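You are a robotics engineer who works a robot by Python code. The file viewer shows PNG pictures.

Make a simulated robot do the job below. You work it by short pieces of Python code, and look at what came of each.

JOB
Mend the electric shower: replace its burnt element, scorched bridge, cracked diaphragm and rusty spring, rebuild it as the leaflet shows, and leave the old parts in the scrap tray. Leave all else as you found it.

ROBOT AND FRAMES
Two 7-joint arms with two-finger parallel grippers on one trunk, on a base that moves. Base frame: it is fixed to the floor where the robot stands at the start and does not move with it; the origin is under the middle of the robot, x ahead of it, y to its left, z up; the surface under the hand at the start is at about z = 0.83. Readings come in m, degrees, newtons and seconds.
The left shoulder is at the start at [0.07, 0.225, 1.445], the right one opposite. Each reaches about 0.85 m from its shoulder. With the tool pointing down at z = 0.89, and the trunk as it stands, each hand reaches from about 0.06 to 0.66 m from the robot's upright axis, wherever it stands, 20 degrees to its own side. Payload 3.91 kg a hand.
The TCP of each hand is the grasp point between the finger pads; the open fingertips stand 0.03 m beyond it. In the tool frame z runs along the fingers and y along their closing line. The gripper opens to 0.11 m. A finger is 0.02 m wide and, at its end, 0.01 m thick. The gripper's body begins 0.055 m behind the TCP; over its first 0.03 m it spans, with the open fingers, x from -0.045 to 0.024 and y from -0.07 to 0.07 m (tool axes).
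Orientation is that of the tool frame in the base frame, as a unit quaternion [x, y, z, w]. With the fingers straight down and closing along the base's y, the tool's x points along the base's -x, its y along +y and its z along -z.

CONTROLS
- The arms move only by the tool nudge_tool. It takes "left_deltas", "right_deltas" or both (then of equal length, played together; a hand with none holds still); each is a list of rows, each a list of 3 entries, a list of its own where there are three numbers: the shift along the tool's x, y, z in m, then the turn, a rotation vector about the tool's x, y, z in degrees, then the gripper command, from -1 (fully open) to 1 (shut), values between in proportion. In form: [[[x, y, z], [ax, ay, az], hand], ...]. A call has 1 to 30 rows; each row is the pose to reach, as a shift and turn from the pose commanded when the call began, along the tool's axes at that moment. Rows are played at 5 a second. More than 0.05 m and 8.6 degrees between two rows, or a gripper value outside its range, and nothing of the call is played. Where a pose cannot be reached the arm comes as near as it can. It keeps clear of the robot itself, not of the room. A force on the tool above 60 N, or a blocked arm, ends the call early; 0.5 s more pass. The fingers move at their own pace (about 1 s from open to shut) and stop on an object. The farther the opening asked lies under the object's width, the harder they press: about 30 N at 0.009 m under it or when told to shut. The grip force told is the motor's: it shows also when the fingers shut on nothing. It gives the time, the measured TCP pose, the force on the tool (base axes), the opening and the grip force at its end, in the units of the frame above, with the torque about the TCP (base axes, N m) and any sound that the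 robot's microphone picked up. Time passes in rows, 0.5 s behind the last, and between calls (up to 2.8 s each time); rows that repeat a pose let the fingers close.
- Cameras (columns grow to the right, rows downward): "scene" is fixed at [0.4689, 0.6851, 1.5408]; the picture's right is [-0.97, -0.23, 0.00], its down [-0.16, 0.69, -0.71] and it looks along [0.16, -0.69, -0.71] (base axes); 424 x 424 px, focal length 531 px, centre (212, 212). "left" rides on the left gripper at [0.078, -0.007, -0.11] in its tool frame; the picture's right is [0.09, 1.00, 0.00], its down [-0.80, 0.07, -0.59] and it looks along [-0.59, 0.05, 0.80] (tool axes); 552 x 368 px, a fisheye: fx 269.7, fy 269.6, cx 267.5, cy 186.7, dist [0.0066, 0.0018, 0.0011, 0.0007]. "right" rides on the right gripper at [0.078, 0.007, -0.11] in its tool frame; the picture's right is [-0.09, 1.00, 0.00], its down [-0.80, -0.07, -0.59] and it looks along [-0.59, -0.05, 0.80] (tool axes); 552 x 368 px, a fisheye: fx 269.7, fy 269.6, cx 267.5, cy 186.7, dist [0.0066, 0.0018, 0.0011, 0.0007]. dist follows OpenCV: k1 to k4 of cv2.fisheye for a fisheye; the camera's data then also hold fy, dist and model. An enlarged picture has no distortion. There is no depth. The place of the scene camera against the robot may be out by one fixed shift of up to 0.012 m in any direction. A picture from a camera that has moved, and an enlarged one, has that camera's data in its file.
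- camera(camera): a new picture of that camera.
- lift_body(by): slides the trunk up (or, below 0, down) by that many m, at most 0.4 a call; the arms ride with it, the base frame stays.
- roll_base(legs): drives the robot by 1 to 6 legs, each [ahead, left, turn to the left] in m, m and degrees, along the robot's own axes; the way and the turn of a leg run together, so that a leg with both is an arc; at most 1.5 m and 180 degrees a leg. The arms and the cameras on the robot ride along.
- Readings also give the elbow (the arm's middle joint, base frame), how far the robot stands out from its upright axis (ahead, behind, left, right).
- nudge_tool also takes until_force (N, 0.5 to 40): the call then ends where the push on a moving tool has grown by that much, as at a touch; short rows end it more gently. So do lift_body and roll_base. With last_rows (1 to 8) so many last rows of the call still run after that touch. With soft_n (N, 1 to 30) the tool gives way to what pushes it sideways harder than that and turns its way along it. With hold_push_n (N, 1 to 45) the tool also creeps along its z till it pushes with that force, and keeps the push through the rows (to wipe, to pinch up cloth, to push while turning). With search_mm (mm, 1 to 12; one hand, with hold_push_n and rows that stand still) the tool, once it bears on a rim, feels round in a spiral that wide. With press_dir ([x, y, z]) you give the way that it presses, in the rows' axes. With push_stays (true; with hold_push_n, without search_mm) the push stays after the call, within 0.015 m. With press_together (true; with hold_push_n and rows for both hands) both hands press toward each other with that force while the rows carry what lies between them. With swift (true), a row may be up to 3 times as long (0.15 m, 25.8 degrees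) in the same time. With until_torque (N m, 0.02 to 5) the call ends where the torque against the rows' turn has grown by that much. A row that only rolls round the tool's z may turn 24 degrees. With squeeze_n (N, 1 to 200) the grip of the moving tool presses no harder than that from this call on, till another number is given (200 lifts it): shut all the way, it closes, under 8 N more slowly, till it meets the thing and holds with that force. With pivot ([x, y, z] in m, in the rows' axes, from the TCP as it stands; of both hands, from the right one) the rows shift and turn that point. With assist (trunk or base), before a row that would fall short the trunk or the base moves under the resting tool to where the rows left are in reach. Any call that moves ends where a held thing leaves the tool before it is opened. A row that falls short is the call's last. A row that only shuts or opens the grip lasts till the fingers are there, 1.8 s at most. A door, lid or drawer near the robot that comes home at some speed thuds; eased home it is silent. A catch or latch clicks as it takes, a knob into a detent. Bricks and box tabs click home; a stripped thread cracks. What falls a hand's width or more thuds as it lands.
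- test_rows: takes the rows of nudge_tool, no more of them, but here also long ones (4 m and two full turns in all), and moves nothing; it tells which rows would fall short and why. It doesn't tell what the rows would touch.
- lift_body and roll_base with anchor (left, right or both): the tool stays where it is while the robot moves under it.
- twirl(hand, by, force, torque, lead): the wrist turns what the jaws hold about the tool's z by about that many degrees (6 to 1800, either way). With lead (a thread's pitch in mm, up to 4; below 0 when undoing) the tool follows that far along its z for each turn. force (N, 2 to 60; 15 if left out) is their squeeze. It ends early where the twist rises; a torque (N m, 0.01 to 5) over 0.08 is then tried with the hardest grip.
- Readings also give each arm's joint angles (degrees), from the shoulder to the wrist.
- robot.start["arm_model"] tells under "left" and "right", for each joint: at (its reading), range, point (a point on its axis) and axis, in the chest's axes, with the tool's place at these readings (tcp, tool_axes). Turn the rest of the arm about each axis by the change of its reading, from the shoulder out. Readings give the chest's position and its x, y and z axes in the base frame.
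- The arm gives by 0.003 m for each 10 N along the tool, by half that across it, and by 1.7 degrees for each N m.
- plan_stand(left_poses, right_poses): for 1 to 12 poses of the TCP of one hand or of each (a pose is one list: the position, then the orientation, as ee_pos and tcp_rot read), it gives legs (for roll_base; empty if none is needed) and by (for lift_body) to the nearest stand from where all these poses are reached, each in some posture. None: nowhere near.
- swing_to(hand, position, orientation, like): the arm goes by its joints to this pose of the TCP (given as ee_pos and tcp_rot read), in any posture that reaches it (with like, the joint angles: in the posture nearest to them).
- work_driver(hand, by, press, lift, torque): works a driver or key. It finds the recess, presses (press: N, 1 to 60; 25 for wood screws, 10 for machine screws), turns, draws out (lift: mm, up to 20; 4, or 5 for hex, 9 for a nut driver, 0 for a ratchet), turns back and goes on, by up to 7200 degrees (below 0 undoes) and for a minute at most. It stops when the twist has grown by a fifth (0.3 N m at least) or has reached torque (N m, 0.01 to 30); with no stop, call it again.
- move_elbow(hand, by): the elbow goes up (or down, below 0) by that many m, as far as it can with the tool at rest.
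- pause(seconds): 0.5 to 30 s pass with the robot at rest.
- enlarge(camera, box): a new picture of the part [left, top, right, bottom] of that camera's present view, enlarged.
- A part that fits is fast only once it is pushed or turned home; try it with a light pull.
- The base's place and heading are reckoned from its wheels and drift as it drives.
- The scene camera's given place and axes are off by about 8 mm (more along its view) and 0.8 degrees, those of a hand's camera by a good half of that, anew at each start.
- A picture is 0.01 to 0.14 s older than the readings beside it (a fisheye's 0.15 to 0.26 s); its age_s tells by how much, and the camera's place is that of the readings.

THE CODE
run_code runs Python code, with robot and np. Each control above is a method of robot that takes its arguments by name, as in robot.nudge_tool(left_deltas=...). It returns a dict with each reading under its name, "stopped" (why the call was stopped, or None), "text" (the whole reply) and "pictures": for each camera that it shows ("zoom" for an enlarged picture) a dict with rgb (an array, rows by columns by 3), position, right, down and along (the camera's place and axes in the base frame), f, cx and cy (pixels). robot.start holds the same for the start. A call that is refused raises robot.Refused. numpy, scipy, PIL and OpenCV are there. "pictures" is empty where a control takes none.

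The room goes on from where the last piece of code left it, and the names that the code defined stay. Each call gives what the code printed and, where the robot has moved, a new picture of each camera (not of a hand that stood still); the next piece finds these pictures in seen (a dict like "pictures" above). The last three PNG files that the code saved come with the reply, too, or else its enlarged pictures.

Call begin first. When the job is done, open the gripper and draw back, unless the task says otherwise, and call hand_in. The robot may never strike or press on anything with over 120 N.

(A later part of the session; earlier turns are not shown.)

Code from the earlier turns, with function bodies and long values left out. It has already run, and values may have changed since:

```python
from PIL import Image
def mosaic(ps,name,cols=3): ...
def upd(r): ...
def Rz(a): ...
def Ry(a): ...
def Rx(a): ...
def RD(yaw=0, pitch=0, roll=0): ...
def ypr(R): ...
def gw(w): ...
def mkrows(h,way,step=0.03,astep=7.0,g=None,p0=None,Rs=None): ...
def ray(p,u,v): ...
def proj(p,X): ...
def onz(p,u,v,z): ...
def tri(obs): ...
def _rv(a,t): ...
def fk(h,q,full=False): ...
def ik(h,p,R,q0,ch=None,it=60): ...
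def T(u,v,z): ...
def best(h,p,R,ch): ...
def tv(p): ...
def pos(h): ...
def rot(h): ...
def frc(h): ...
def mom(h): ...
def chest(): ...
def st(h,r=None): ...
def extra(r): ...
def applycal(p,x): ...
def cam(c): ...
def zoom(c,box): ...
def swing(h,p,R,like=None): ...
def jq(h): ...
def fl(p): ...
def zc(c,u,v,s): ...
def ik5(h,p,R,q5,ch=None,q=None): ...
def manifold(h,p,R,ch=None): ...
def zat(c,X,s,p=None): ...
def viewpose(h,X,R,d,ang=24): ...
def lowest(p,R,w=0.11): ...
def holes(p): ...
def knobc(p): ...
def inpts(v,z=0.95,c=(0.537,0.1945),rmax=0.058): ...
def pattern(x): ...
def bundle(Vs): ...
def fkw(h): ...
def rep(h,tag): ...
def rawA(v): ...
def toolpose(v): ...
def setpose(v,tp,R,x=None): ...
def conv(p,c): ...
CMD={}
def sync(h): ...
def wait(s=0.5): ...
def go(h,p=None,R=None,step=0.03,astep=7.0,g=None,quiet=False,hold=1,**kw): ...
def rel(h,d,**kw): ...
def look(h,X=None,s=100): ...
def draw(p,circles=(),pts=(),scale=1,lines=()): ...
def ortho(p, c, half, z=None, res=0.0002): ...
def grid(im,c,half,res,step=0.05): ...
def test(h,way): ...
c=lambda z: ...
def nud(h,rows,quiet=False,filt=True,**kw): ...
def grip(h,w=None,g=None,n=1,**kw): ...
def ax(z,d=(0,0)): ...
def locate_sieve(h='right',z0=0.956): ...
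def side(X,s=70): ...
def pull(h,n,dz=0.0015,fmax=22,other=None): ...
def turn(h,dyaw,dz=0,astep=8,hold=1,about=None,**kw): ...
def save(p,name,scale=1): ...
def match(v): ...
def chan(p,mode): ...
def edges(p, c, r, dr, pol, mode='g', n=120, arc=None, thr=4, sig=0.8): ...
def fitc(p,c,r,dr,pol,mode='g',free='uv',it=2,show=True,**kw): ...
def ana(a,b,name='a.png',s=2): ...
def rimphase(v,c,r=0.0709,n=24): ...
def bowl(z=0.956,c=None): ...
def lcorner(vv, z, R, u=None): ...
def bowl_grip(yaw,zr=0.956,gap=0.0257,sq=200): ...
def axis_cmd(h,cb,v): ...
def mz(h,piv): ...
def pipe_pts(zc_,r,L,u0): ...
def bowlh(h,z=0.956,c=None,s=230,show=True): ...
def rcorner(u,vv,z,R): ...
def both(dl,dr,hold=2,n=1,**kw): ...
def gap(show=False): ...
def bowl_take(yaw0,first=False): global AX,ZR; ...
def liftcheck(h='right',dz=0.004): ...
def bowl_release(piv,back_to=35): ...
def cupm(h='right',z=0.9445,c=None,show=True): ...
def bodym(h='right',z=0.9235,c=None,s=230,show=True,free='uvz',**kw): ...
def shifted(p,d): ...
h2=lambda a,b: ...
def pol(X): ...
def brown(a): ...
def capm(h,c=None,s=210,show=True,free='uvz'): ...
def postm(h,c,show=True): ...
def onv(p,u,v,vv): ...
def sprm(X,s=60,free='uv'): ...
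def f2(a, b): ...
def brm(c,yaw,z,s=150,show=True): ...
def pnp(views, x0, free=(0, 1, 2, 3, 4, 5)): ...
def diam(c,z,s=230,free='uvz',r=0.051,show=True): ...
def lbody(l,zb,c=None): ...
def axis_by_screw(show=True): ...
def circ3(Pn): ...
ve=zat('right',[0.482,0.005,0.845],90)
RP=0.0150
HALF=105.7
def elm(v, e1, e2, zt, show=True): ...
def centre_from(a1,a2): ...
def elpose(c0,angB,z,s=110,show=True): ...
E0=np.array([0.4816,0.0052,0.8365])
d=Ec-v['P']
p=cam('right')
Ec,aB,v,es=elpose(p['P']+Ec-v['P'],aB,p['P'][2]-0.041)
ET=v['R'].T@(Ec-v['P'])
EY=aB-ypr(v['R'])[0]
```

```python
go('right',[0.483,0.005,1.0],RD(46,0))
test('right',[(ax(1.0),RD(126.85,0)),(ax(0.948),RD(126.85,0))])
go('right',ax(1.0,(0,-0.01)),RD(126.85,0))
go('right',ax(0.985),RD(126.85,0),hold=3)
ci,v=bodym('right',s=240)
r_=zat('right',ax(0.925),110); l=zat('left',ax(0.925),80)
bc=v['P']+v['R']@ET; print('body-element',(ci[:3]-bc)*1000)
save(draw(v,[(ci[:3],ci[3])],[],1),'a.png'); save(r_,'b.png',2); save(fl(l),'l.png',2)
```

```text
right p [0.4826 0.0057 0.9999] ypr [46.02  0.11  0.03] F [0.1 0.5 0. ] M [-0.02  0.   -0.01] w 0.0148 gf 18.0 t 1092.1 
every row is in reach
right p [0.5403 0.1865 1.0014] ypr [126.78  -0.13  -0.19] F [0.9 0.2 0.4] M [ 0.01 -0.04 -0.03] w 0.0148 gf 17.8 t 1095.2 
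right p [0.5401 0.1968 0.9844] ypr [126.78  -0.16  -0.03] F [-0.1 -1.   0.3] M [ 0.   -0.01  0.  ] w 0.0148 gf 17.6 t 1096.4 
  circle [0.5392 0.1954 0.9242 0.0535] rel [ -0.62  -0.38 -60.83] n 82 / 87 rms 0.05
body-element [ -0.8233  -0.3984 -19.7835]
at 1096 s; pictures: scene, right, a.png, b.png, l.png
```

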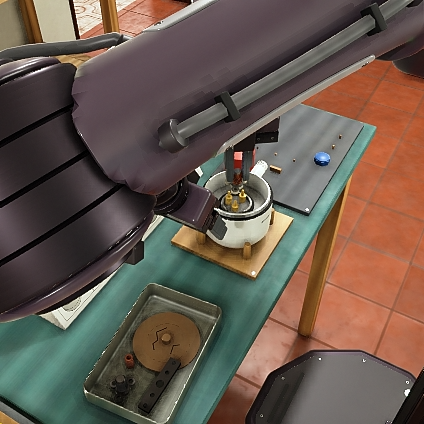

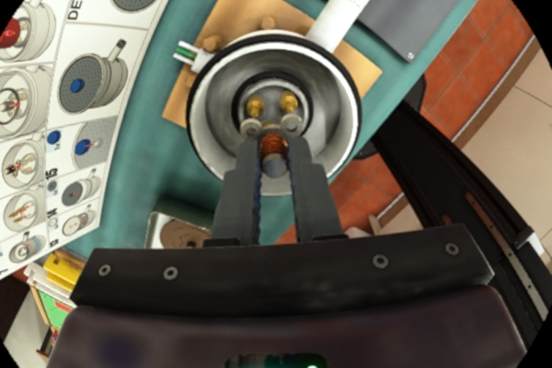

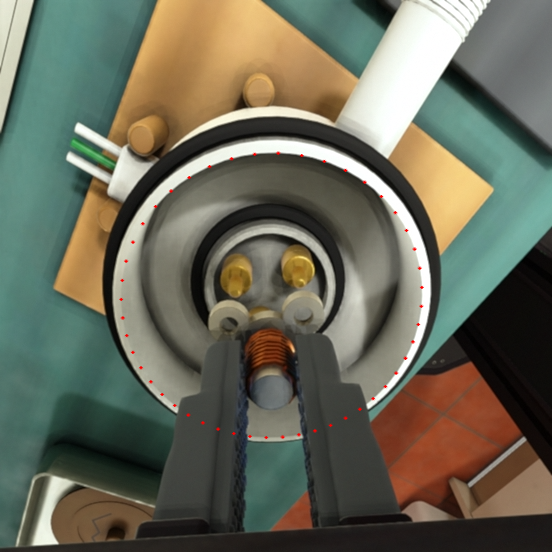

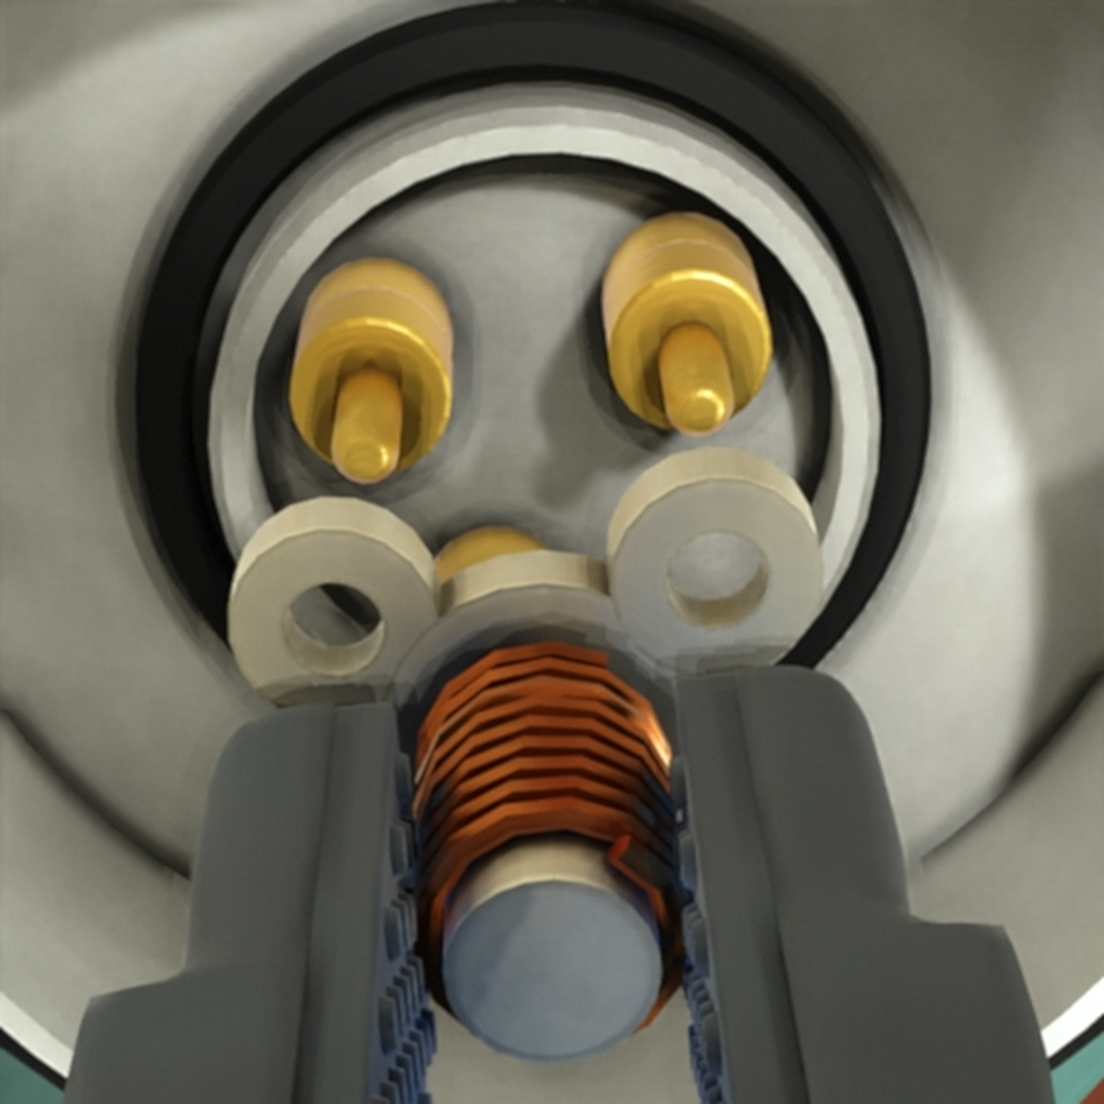

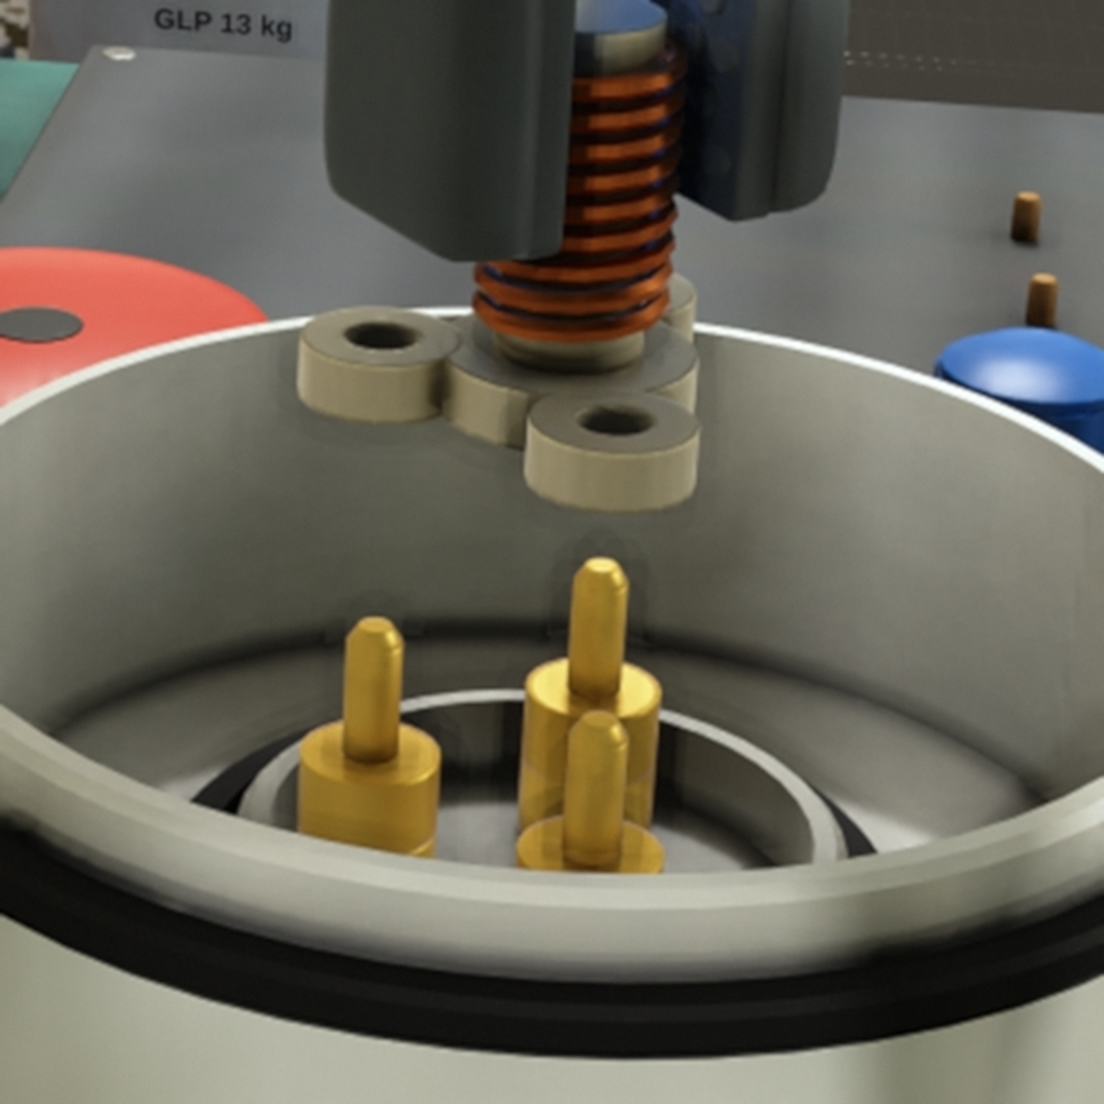

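```python
pB=tri([(r_,*h2(365,460)),(l,*f2(375,622))]); pC=tri([(r_,*h2(700,411)),(l,*f2(601,563))]); eB=tri([(r_,*h2(333,629)),(l,*f2(381,335))])
print(pB,pC,eB,(pB[0]-eB[0])*1000)
zp=ci[2]-0.0077
p1=onz(r_,*h2(365,460),zp); p2=onz(r_,*h2(700,411),zp); cp,aP,rp=centre_from(p1,p2); print('posts',cp,aP,rp,'elem',bc,EY+ypr(v['R'])[0],(cp-bc[:2])*1000)
dd=0.5*((cp-bc[:2])+(ci[:2]-bc[:2])); dy=aP-(EY+ypr(v['R'])[0])
go('right',CMD['right'][0]+[dd[0],dd[1],-0.0195],Rz(dy*0.7)@CMD['right'][1],step=0.005,hold=3)
ci,v=bodym('right',s=260); bc=v['P']+v['R']@ET; print('body-element',(ci[:3]-bc)*1000)
r_=zat('right',ax(0.918),100); l=zat('left',ax(0.918),62)
save(r_,'b.png',2); save(fl(l),'l.png',2)
```

```text
(array([0.5547, 0.1954, 0.9177]), [0.18, 0.18]) (array([0.5364, 0.1802, 0.9176]), [0.17, 0.17]) (array([0.5551, 0.1964, 0.9439]), [0.14, 0.14]) [ -0.4811  -1.0471 -26.1663]
posts [0.5393 0.1951] 2.8141293919919548 0.014994053314016388 elem [0.5401 0.1958 0.9439] 2.1618158590521546 [-0.7679 -0.6813]
right p [0.5402 0.1937 0.9644] ypr [127.19  -0.19   0.13] F [ 0.4 -0.1  0.1] M [-0.02  0.01  0.02] w 0.0148 gf 17.3 t 1097.9 
  circle [0.5403 0.1943 0.9235 0.0535] rel [ -0.55   1.07 -40.68] n 90 / 91 rms 0.06
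body-element [-0.7013  1.0652  0.3652]
at 1098 s; pictures: scene, right, b.png, l.png
```

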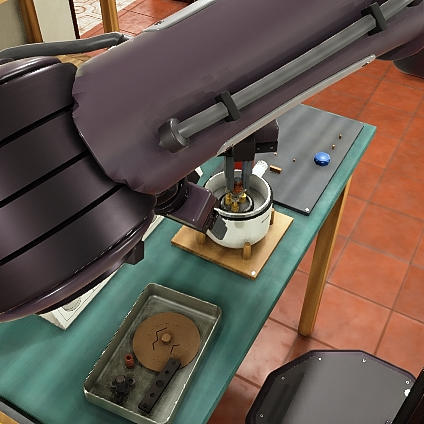

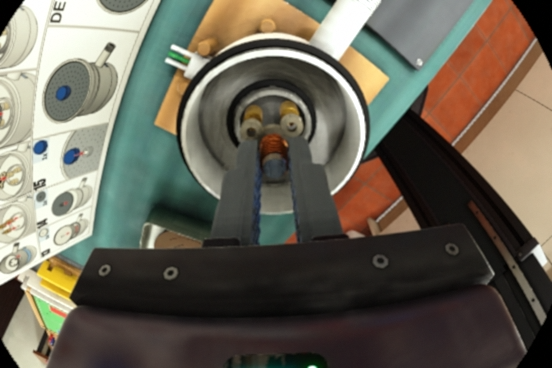

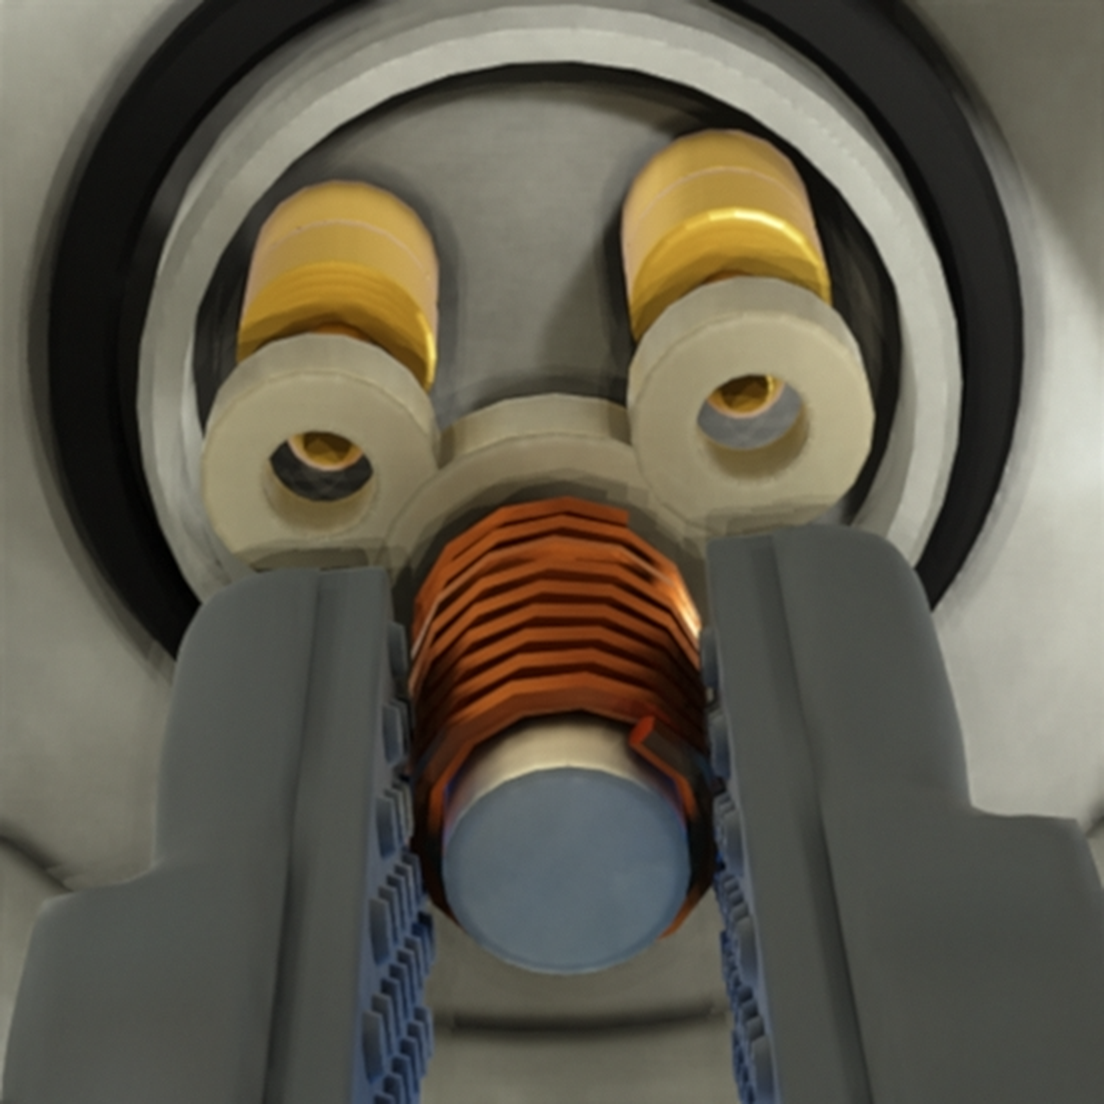

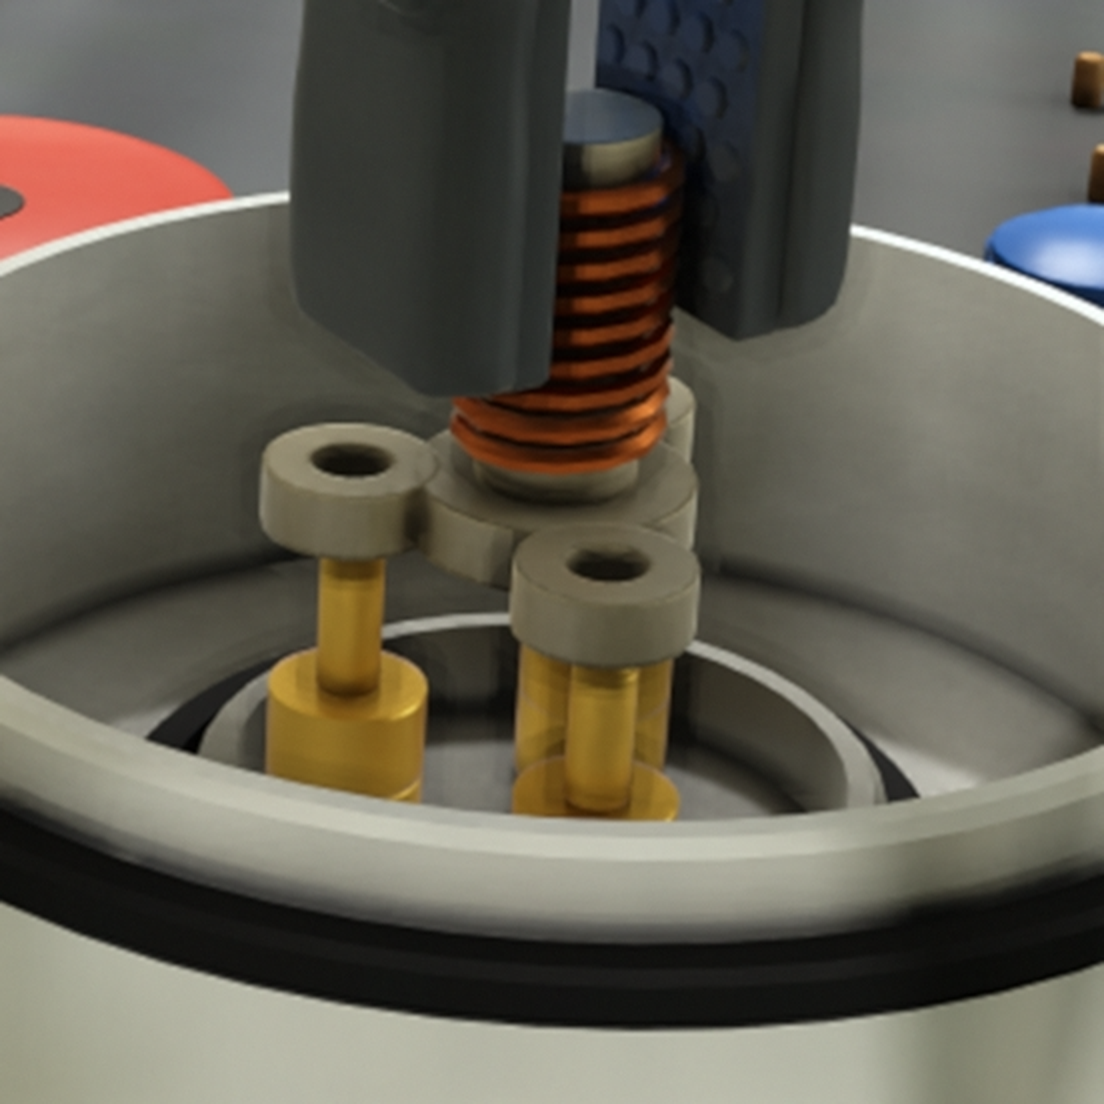

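```python
rel('right',[-0.0004,0.0006,-0.001],hold=2)
r=rel('right',[0,0,-0.007],step=0.001,hold=2,until_force=2.5)
r1=zat('right',ax(0.914),100); l1=zat('left',ax(0.915),62)
mosaic([r1,fl(l1)],'m.png',2); save(np.array(Image.open('m.png')),'m.png',1.6)
```

```text
right p [0.5394 0.1935 0.9638] ypr [127.19  -0.19   0.13] F [0.  0.3 0.1] M [ 0.04 -0.02  0.01] w 0.0148 gf 17.6 t 1098.7 
right p [0.538  0.1941 0.9574] ypr [127.19  -0.19   0.13] F [ 0.2  0.5 -0.5] M [-0.    0.01 -0.03] w 0.0148 gf 17.6 t 1100.6
at 1101 s; pictures: scene, right, m.png
```

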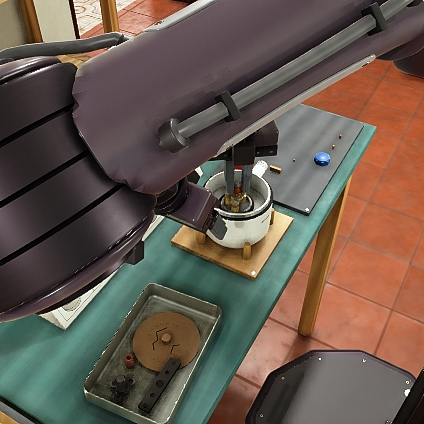

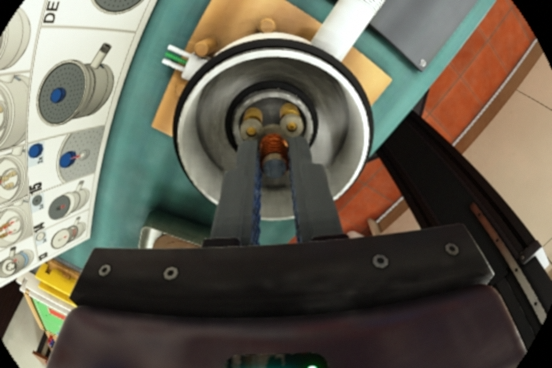

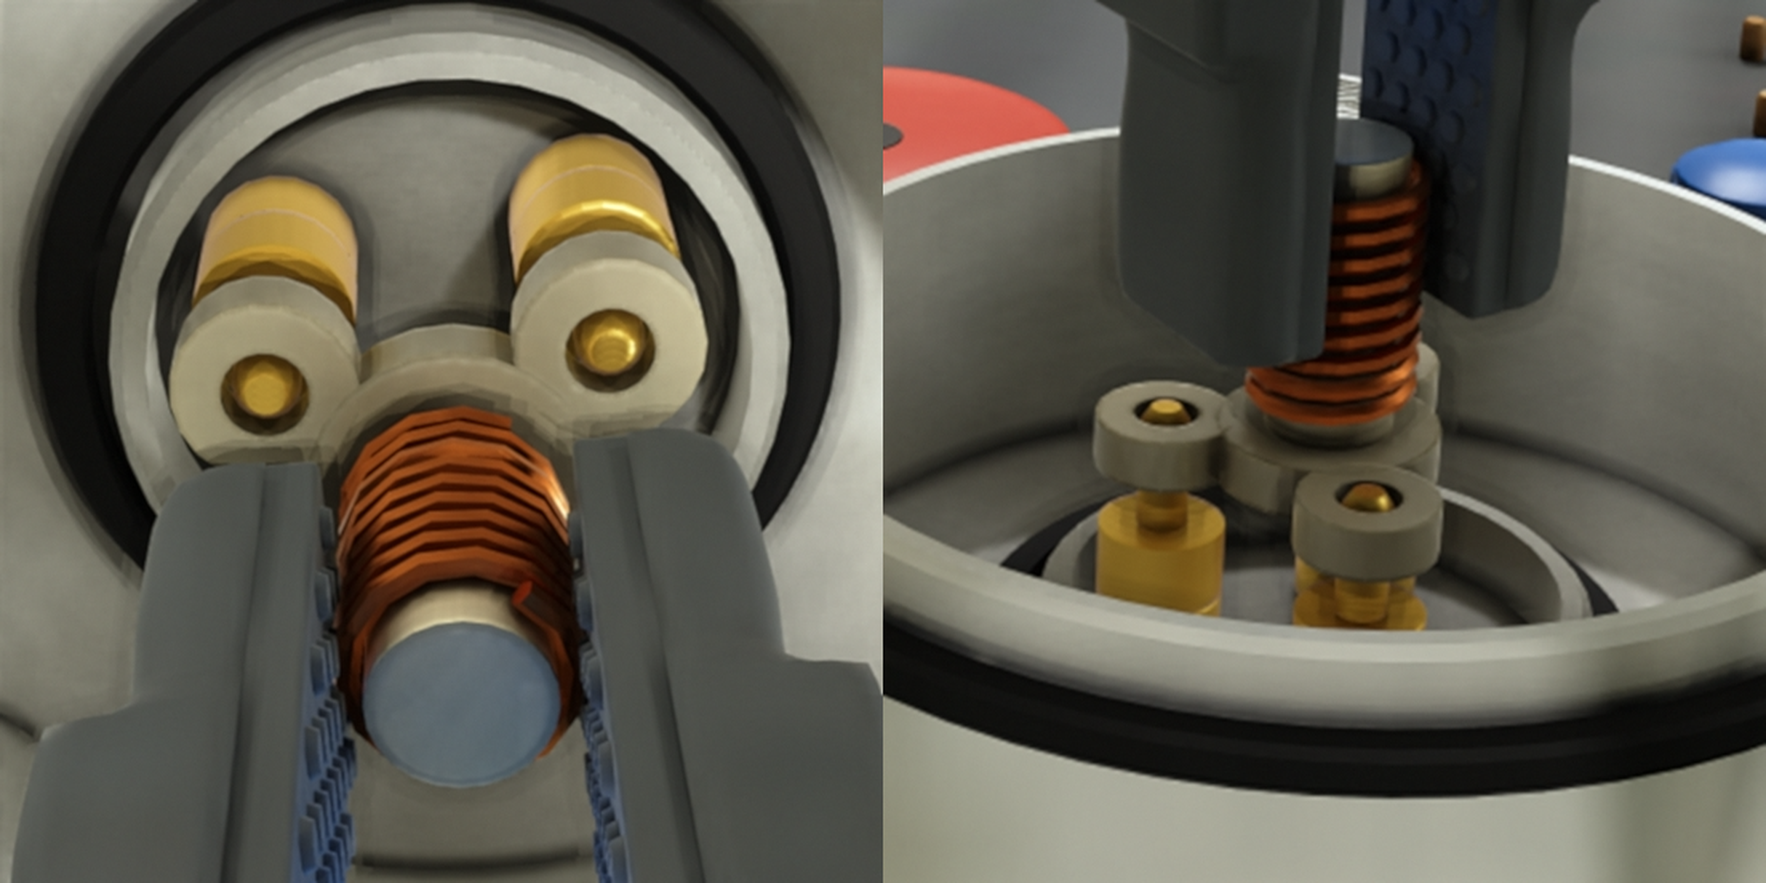

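```python
r=rel('right',[0,0,-0.011],step=0.001,hold=1,until_force=4)
for i in range(2):
    r=rel('right',[0,0,-0.001],hold=2,quiet=True); print(i,pos('right'),np.round(frc('right'),1))
    if frc('right')[2]>4.5: break
r1=zat('right',ax(0.91),100); l1=zat('left',ax(0.912),62)
rel('right',[0,0,0.001*(i+1)],hold=1)
grip('right',w=0.03,n=2)
rel('right',[0,0,0.05],step=0.01,hold=3,squeeze_n=200)
r2=zat('right',ax(0.915),100); l2=zat('left',ax(0.915),62)
mosaic([r1,fl(l1),r2,fl(l2)],'m.png',2); save(np.array(Image.open('m.png')),'m.png',1.4)
```

```text
>> stopped in row 8 (right hand): the force on the tool changed by as much as was asked; the commanded pose now lies on the row's line, as far along as the tool got
right p [0.5401 0.1946 0.952 ] ypr [127.19  -0.12   0.22] F [-0.2 -0.6  2.3] M [-0.1   0.01  0.  ] w 0.0148 gf 17.8 t 1102.7 STOP stopped in row 8 (right hand): the force on the tool changed by as much as was asked; the commanded pose now lies on the row's line, as far along as the tool got
0 [0.5402 0.1946 0.952 ] [-0.3 -0.9  1.5]
1 [0.5401 0.1947 0.9519] [-0.9 -1.9  5.3]
right p [0.5402 0.1944 0.9514] ypr [127.19  -0.19   0.13] F [-0.5 -0.2 -0.2] M [-0.03  0.04 -0.04] w 0.0148 gf 17.6 t 1104.6 
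right p [0.5401 0.194  0.9513] ypr [127.19  -0.19   0.13] F [-0.7 -0.1 -0.2] M [-0.03 -0.04 -0.01] w 0.0298 gf 0.1 t 1105.5 
right p [0.5403 0.1943 1.0014] ypr [127.19  -0.19   0.13] F [ 0.3  0.5 -0.2] M [-0.02  0.04  0.  ] w 0.0298 gf 0.0 t 1107.2
at 1107 s; pictures: scene, right, m.png
```

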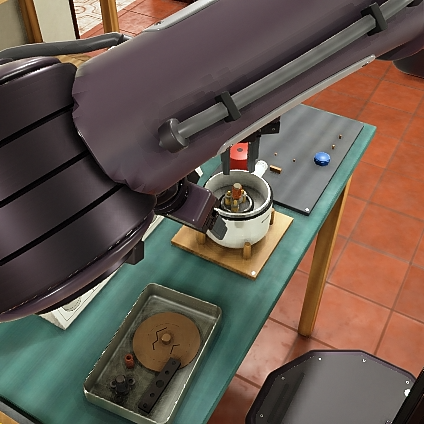

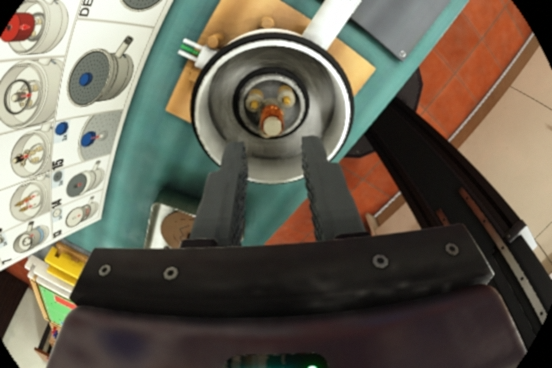

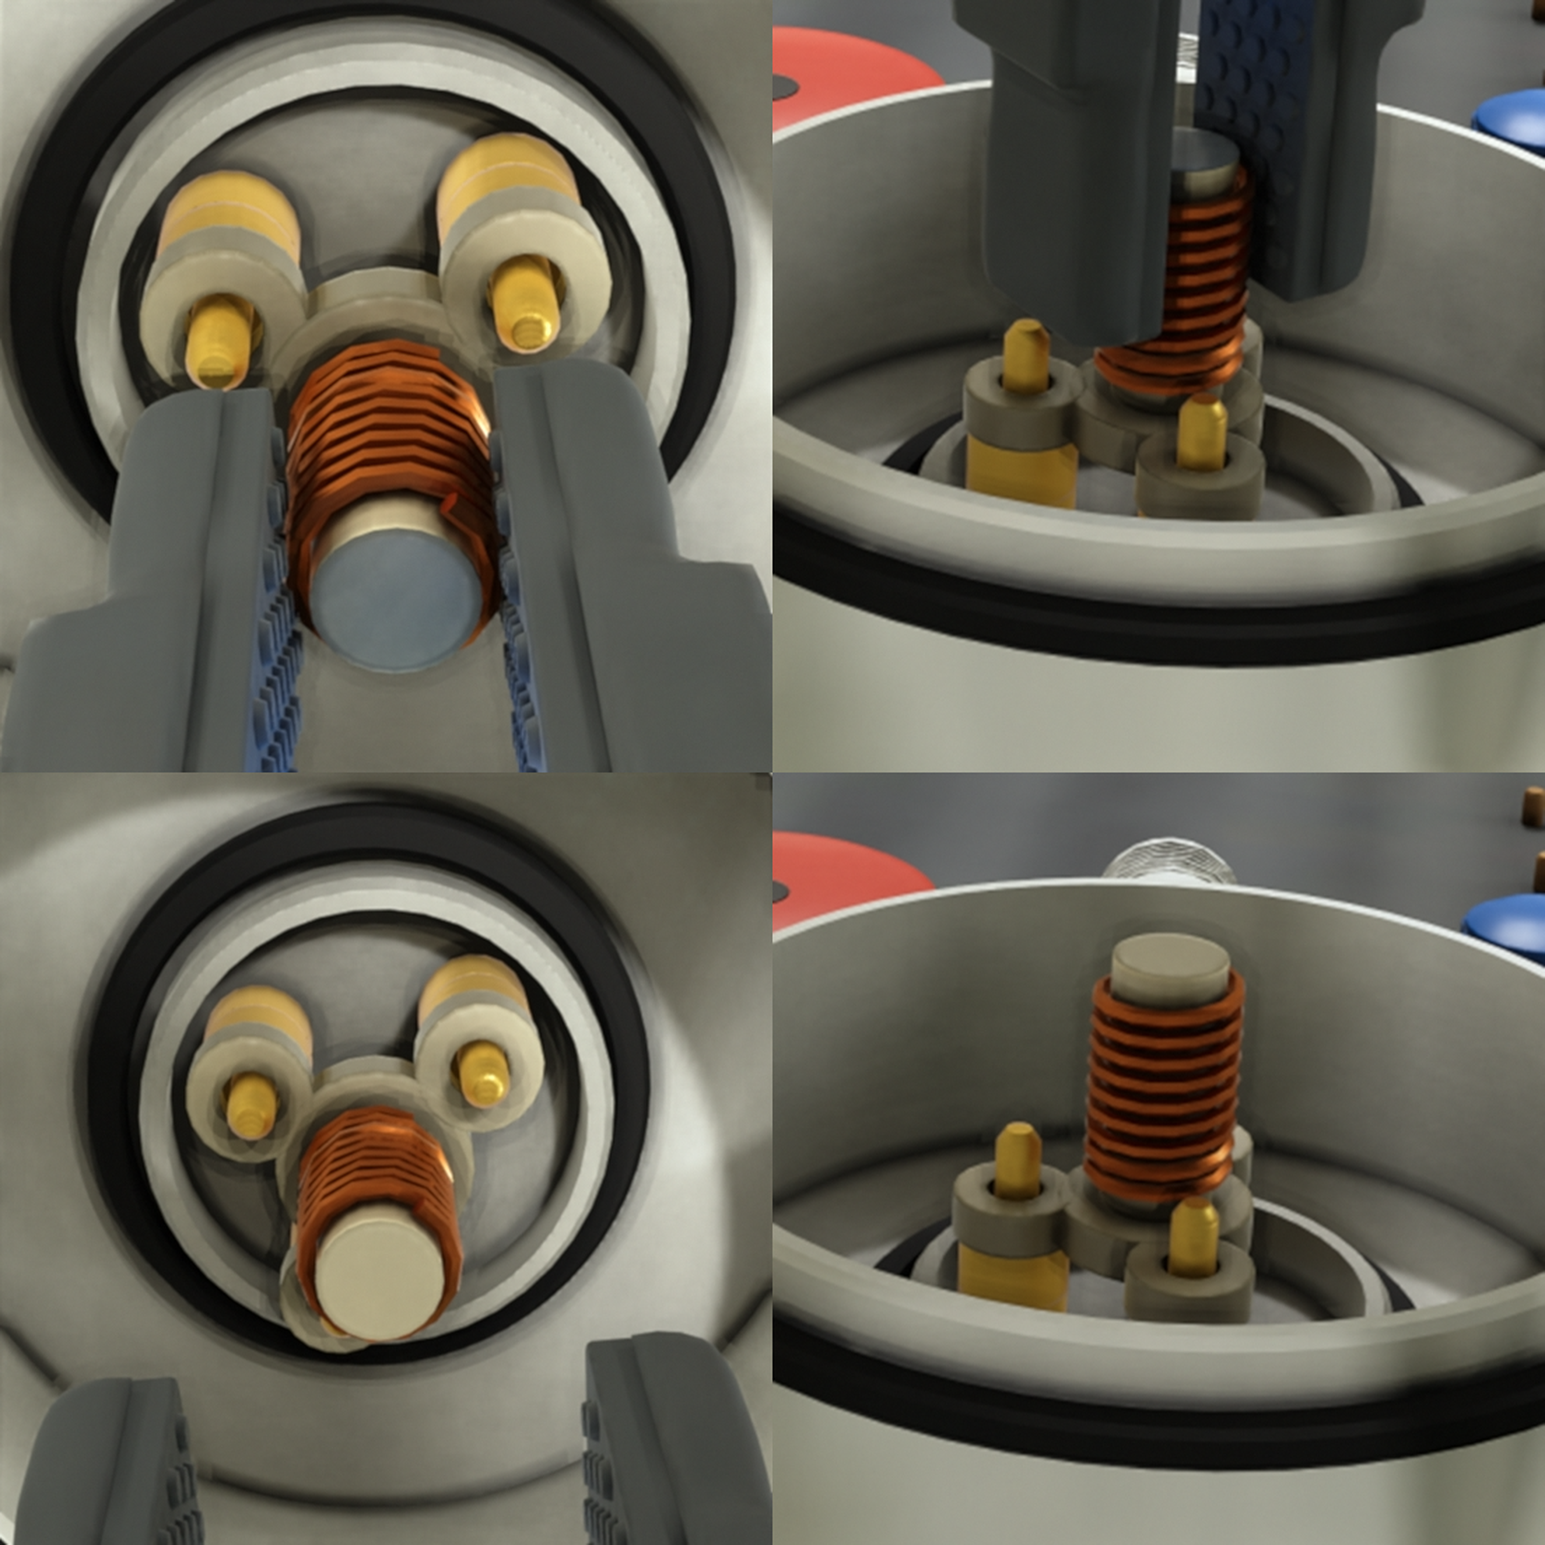

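```python
go('right',ax(1.01,(0.01,-0.05)),RD(90,0),g=gw(0.074))
go('right',[0.612,0.043,0.99],RD(90,0))
go('right',[0.612,0.043,0.93],RD(90,0),hold=3)
cc,v=cupm('right',0.880,(0.612,0.043))
save(draw(v,[(cc[:3],cc[3])],[],2),'b.png')
```

```text
right p [0.5508 0.1445 1.0093] ypr [90.31  0.09  0.07] F [-0.1  0.1 -0.2] M [ 0.04 -0.01  0.03] w 0.0736 gf 0.1 t 1109.1 
right p [0.6118 0.0429 0.9902] ypr [90.31 -0.07  0.09] F [-0.4 -0.2  0.7] M [ 0.01 -0.03  0.03] w 0.0736 gf 0.1 t 1110.6 
right p [0.6132 0.0418 0.9297] ypr [89.9  -0.09 -0.07] F [-0.2 -0.4 -0.6] M [-0.01 -0.04  0.01] w 0.0736 gf 0.1 t 1112.0 
  circle [0.6115 0.0441 0.8805 0.03  ] rel [ -0.95   2.92 -49.09] n 66 / 66 rms 0.03
at 1112 s; pictures: scene, right, b.png
```

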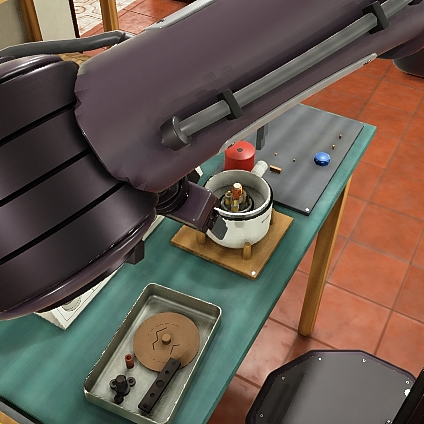

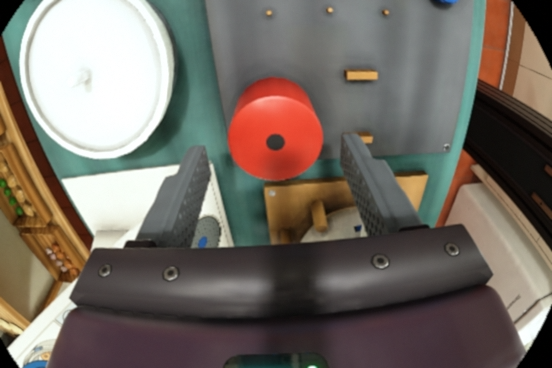

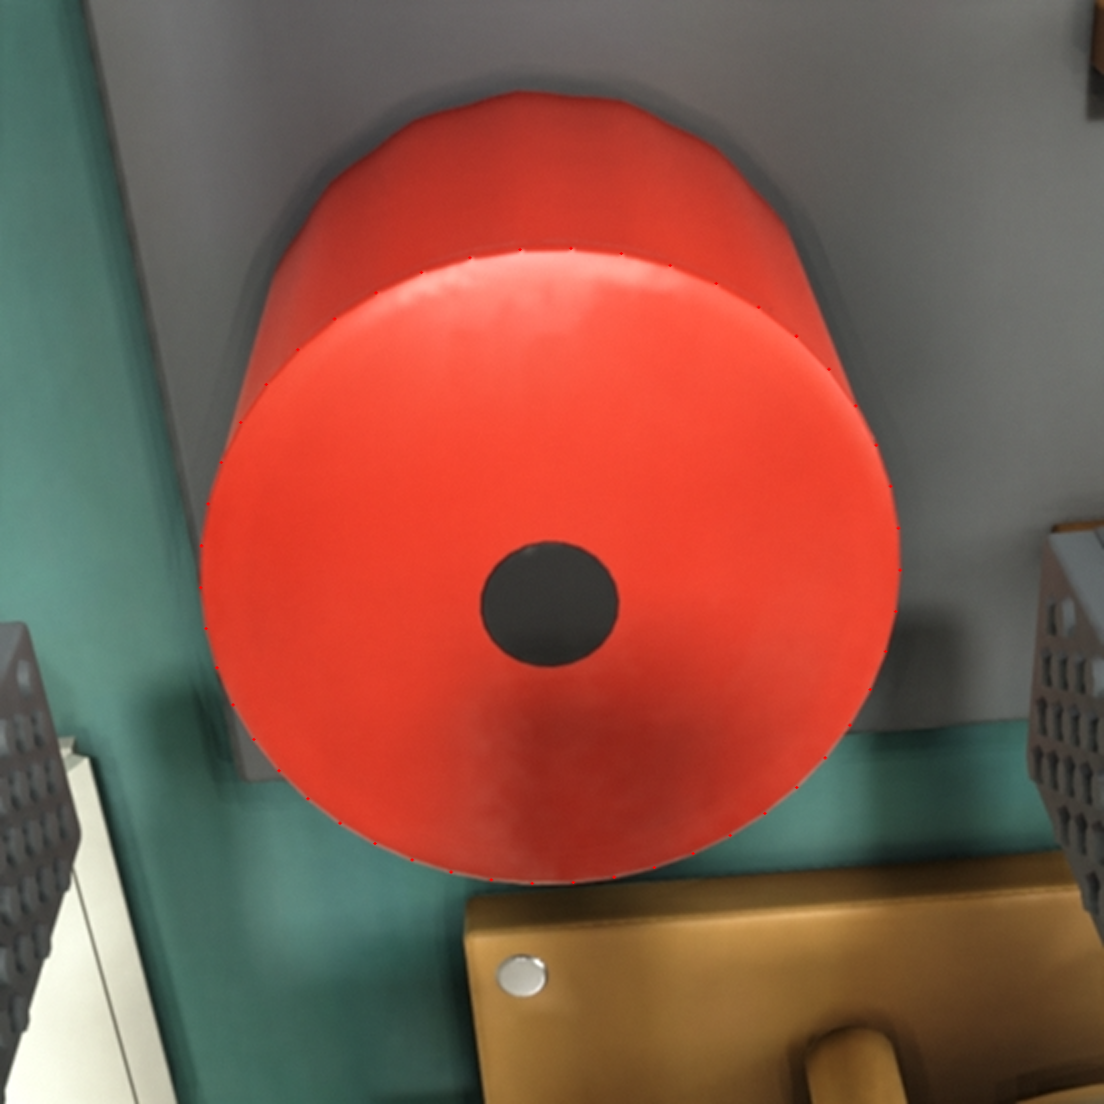

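```python
d=cc[:3]-v['P']
rel('right',[d[0],d[1],-0.02],step=0.008,hold=3)
cc,v=cupm('right',0.880,cc)
d=cc[:3]-v['P']
rel('right',[d[0],d[1],d[2]+0.008],step=0.006,hold=3,until_force=5)
def cupm2(z,c,s=200,show=True):
    v=zat('right',[c[0],c[1],z],s); cd=fitc(v,[c[0],c[1],z],0.006,0.004,+1,'red',free='uvr',show=False)
    az=ypr(v['R'])[0]
    cc=fitc(v,[cd[0],cd[1],z],0.03,0.002,-1,'red',free='uvz',arc=[(az-100,az+100)],show=show)
    cd=fitc(v,cc[:3],0.006,0.001,+1,'red',free='uvr',show=show); return cc,v
cc,v=cupm2(0.880,cc)
save(draw(v,[(cc[:3],cc[3])],[],2),'b.png')
```

```text
right p [0.613  0.0426 0.9105] ypr [89.9  -0.09 -0.07] F [-0.1 -0.2  0.2] M [ 0.02 -0.01 -0.02] w 0.0736 gf 0.1 t 1113.3 
  circle [0.6124 0.0433 0.8809 0.03  ] rel [  0.35  -0.36 -29.24] n 66 / 66 rms 0.03
right p [0.6115 0.0439 0.8884] ypr [89.9  -0.09 -0.07] F [ 1.  -0.1  0. ] M [-0.01  0.02  0.02] w 0.0736 gf 0.1 t 1115.0 
  circle [0.6121 0.043  0.88   0.03  ] rel [ 1.13 -0.43 -7.99] n 66 / 66 rms 0.07
  circle [0.6121 0.0439 0.88   0.006 ] rel [ 1.18  0.5  -7.99] n 120 / 120 rms 0.03
at 1115 s; pictures: scene, right, b.png
```

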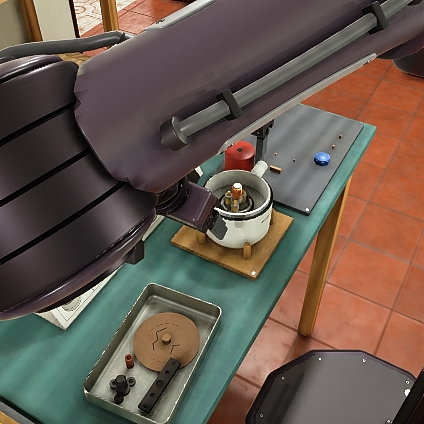

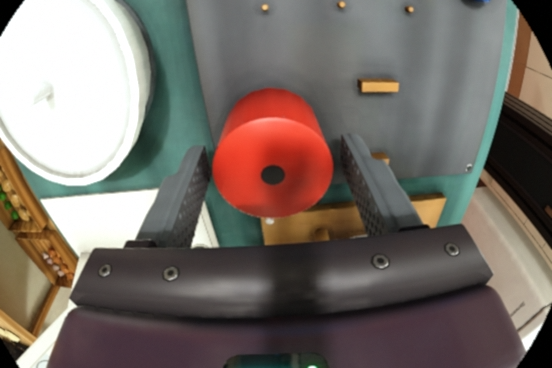

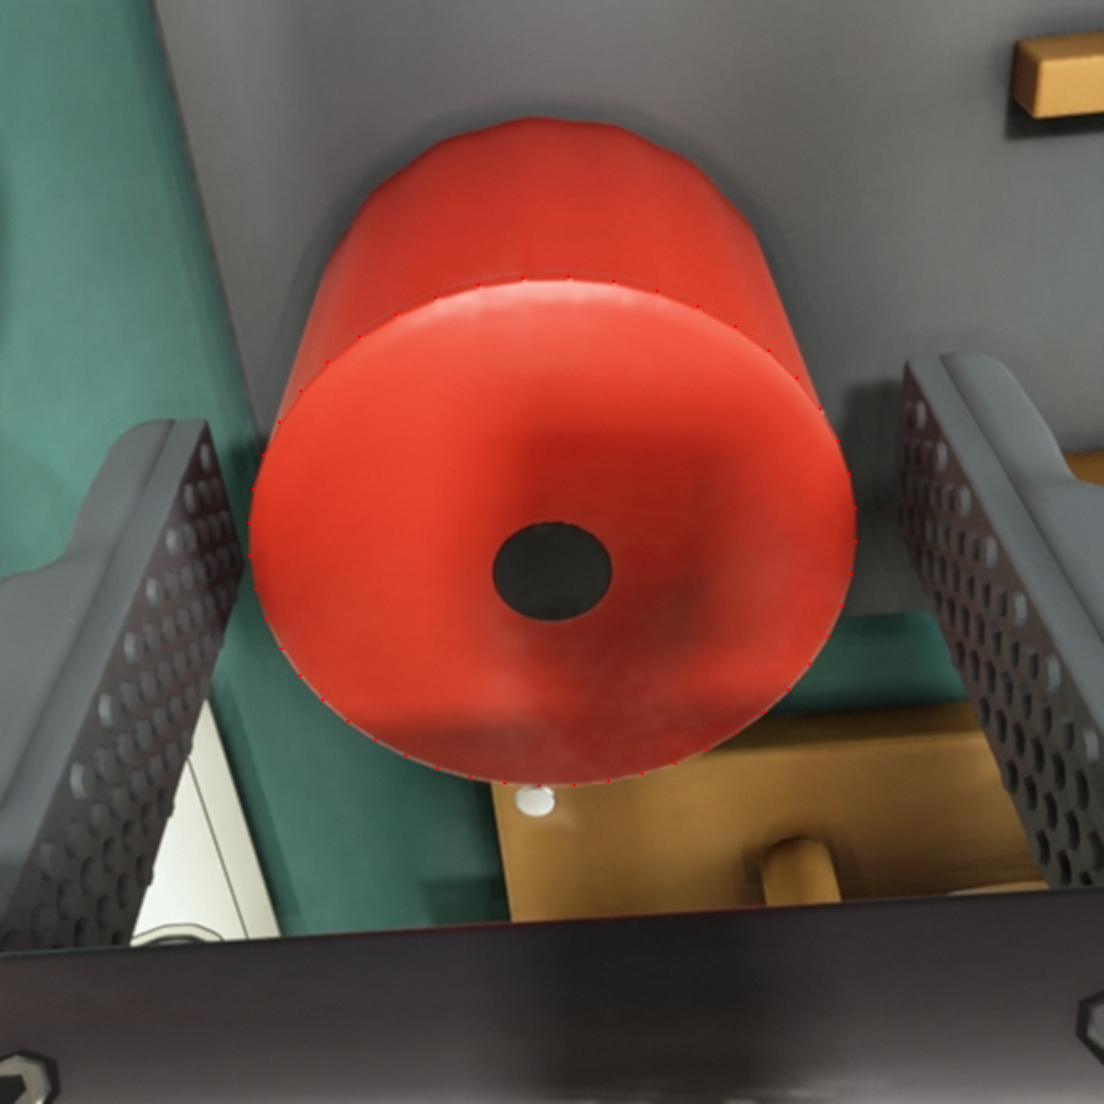

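```python
rel('right',[0.001,-0.0003,0],hold=2)
grip('right',g=1,n=2,squeeze_n=200)
wait(0.6); st('right')
rel('right',[0,0,0.03],step=0.006,hold=3)
p=cam('right'); cc,v=cupm2(p['P'][2]-0.008,p['P'])
CT=v['R'].T@(cc[:3]-v['P']); print(CT*1000)
go('right',[0.612,0.043,1.03],RD(90,0))
go('right',ax(1.03),RD(90,0),step=0.02)
go('right',ax(1.012),RD(90,0),hold=3)
ci,vb=bodym('right',s=230,arc=[(-200,20)])
p=cam('right'); cc,v=cupm2(p['P'][2]-0.008,p['P'])
print('body-cup',(ci[:3]-cc[:3])*1000)
l=zat('left',ax(0.955),130); save(fl(l),'l.png',2); save(draw(vb,[(ci[:3],ci[3])],[],2),'b.png')
```

```text
right p [0.6127 0.0429 0.8884] ypr [89.9  -0.09 -0.07] F [-0.1 -0.8  0.6] M [-0.    0.01  0.01] w 0.0736 gf 0.0 t 1115.7 
right p [0.6126 0.0427 0.8884] ypr [89.9  -0.11 -0.23] F [ 0.2 -0.   0. ] M [-0.02  0.   -0.01] w 0.059 gf 29.5 t 1117.1 
right p [0.6126 0.0426 0.8884] ypr [89.9  -0.11 -0.23] F [ 0.4  0.6 -0.4] M [-0.   -0.03  0.03] w 0.059 gf 30.2 t 1117.7 
right p [0.6126 0.0443 0.9193] ypr [89.9  -0.11 -0.23] F [ 0.3  0.1 -0.1] M [-0.03  0.04  0.01] w 0.059 gf 29.4 t 1119.4 
  circle [0.6126 0.0446 0.9113 0.03  ] rel [ 0.29  0.07 -8.33] n 66 / 66 rms 0.11
  circle [0.6125 0.0453 0.9113 0.006 ] rel [ 0.23  0.72 -8.33] n 120 / 120 rms 0.04
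[-0.0464 -0.2528  8.3278]
right p [0.6115 0.0433 1.0289] ypr [89.74  0.16 -0.02] F [ 0.3 -0.1  0.1] M [ 0.02 -0.    0.  ] w 0.059 gf 29.9 t 1120.8 
right p [0.5399 0.1956 1.0313] ypr [89.74  0.16 -0.02] F [ 0.3 -1.1  0.1] M [ 0.01 -0.03 -0.01] w 0.059 gf 30.1 t 1123.3 
right p [0.5405 0.195  1.0126] ypr [89.74  0.16 -0.02] F [-0.6  0.2 -0.1] M [-0.01 -0.01 -0.01] w 0.059 gf 29.8 t 1124.2 
  circle [0.5399 0.1948 0.9244 0.0535] rel [ -0.55  -0.16 -88.15] n 72 / 73 rms 0.06
  circle [0.5405 0.1954 1.0038 0.03  ] rel [ 0.09  0.39 -8.69] n 58 / 60 rms 0.11
  circle [0.5407 0.1959 1.0038 0.006 ] rel [ 0.21  0.91 -8.69] n 120 / 120 rms 0.03
body-cup [ -0.6482  -0.5505 -79.4589]
at 1124 s; pictures: scene, right, l.png, b.png
```

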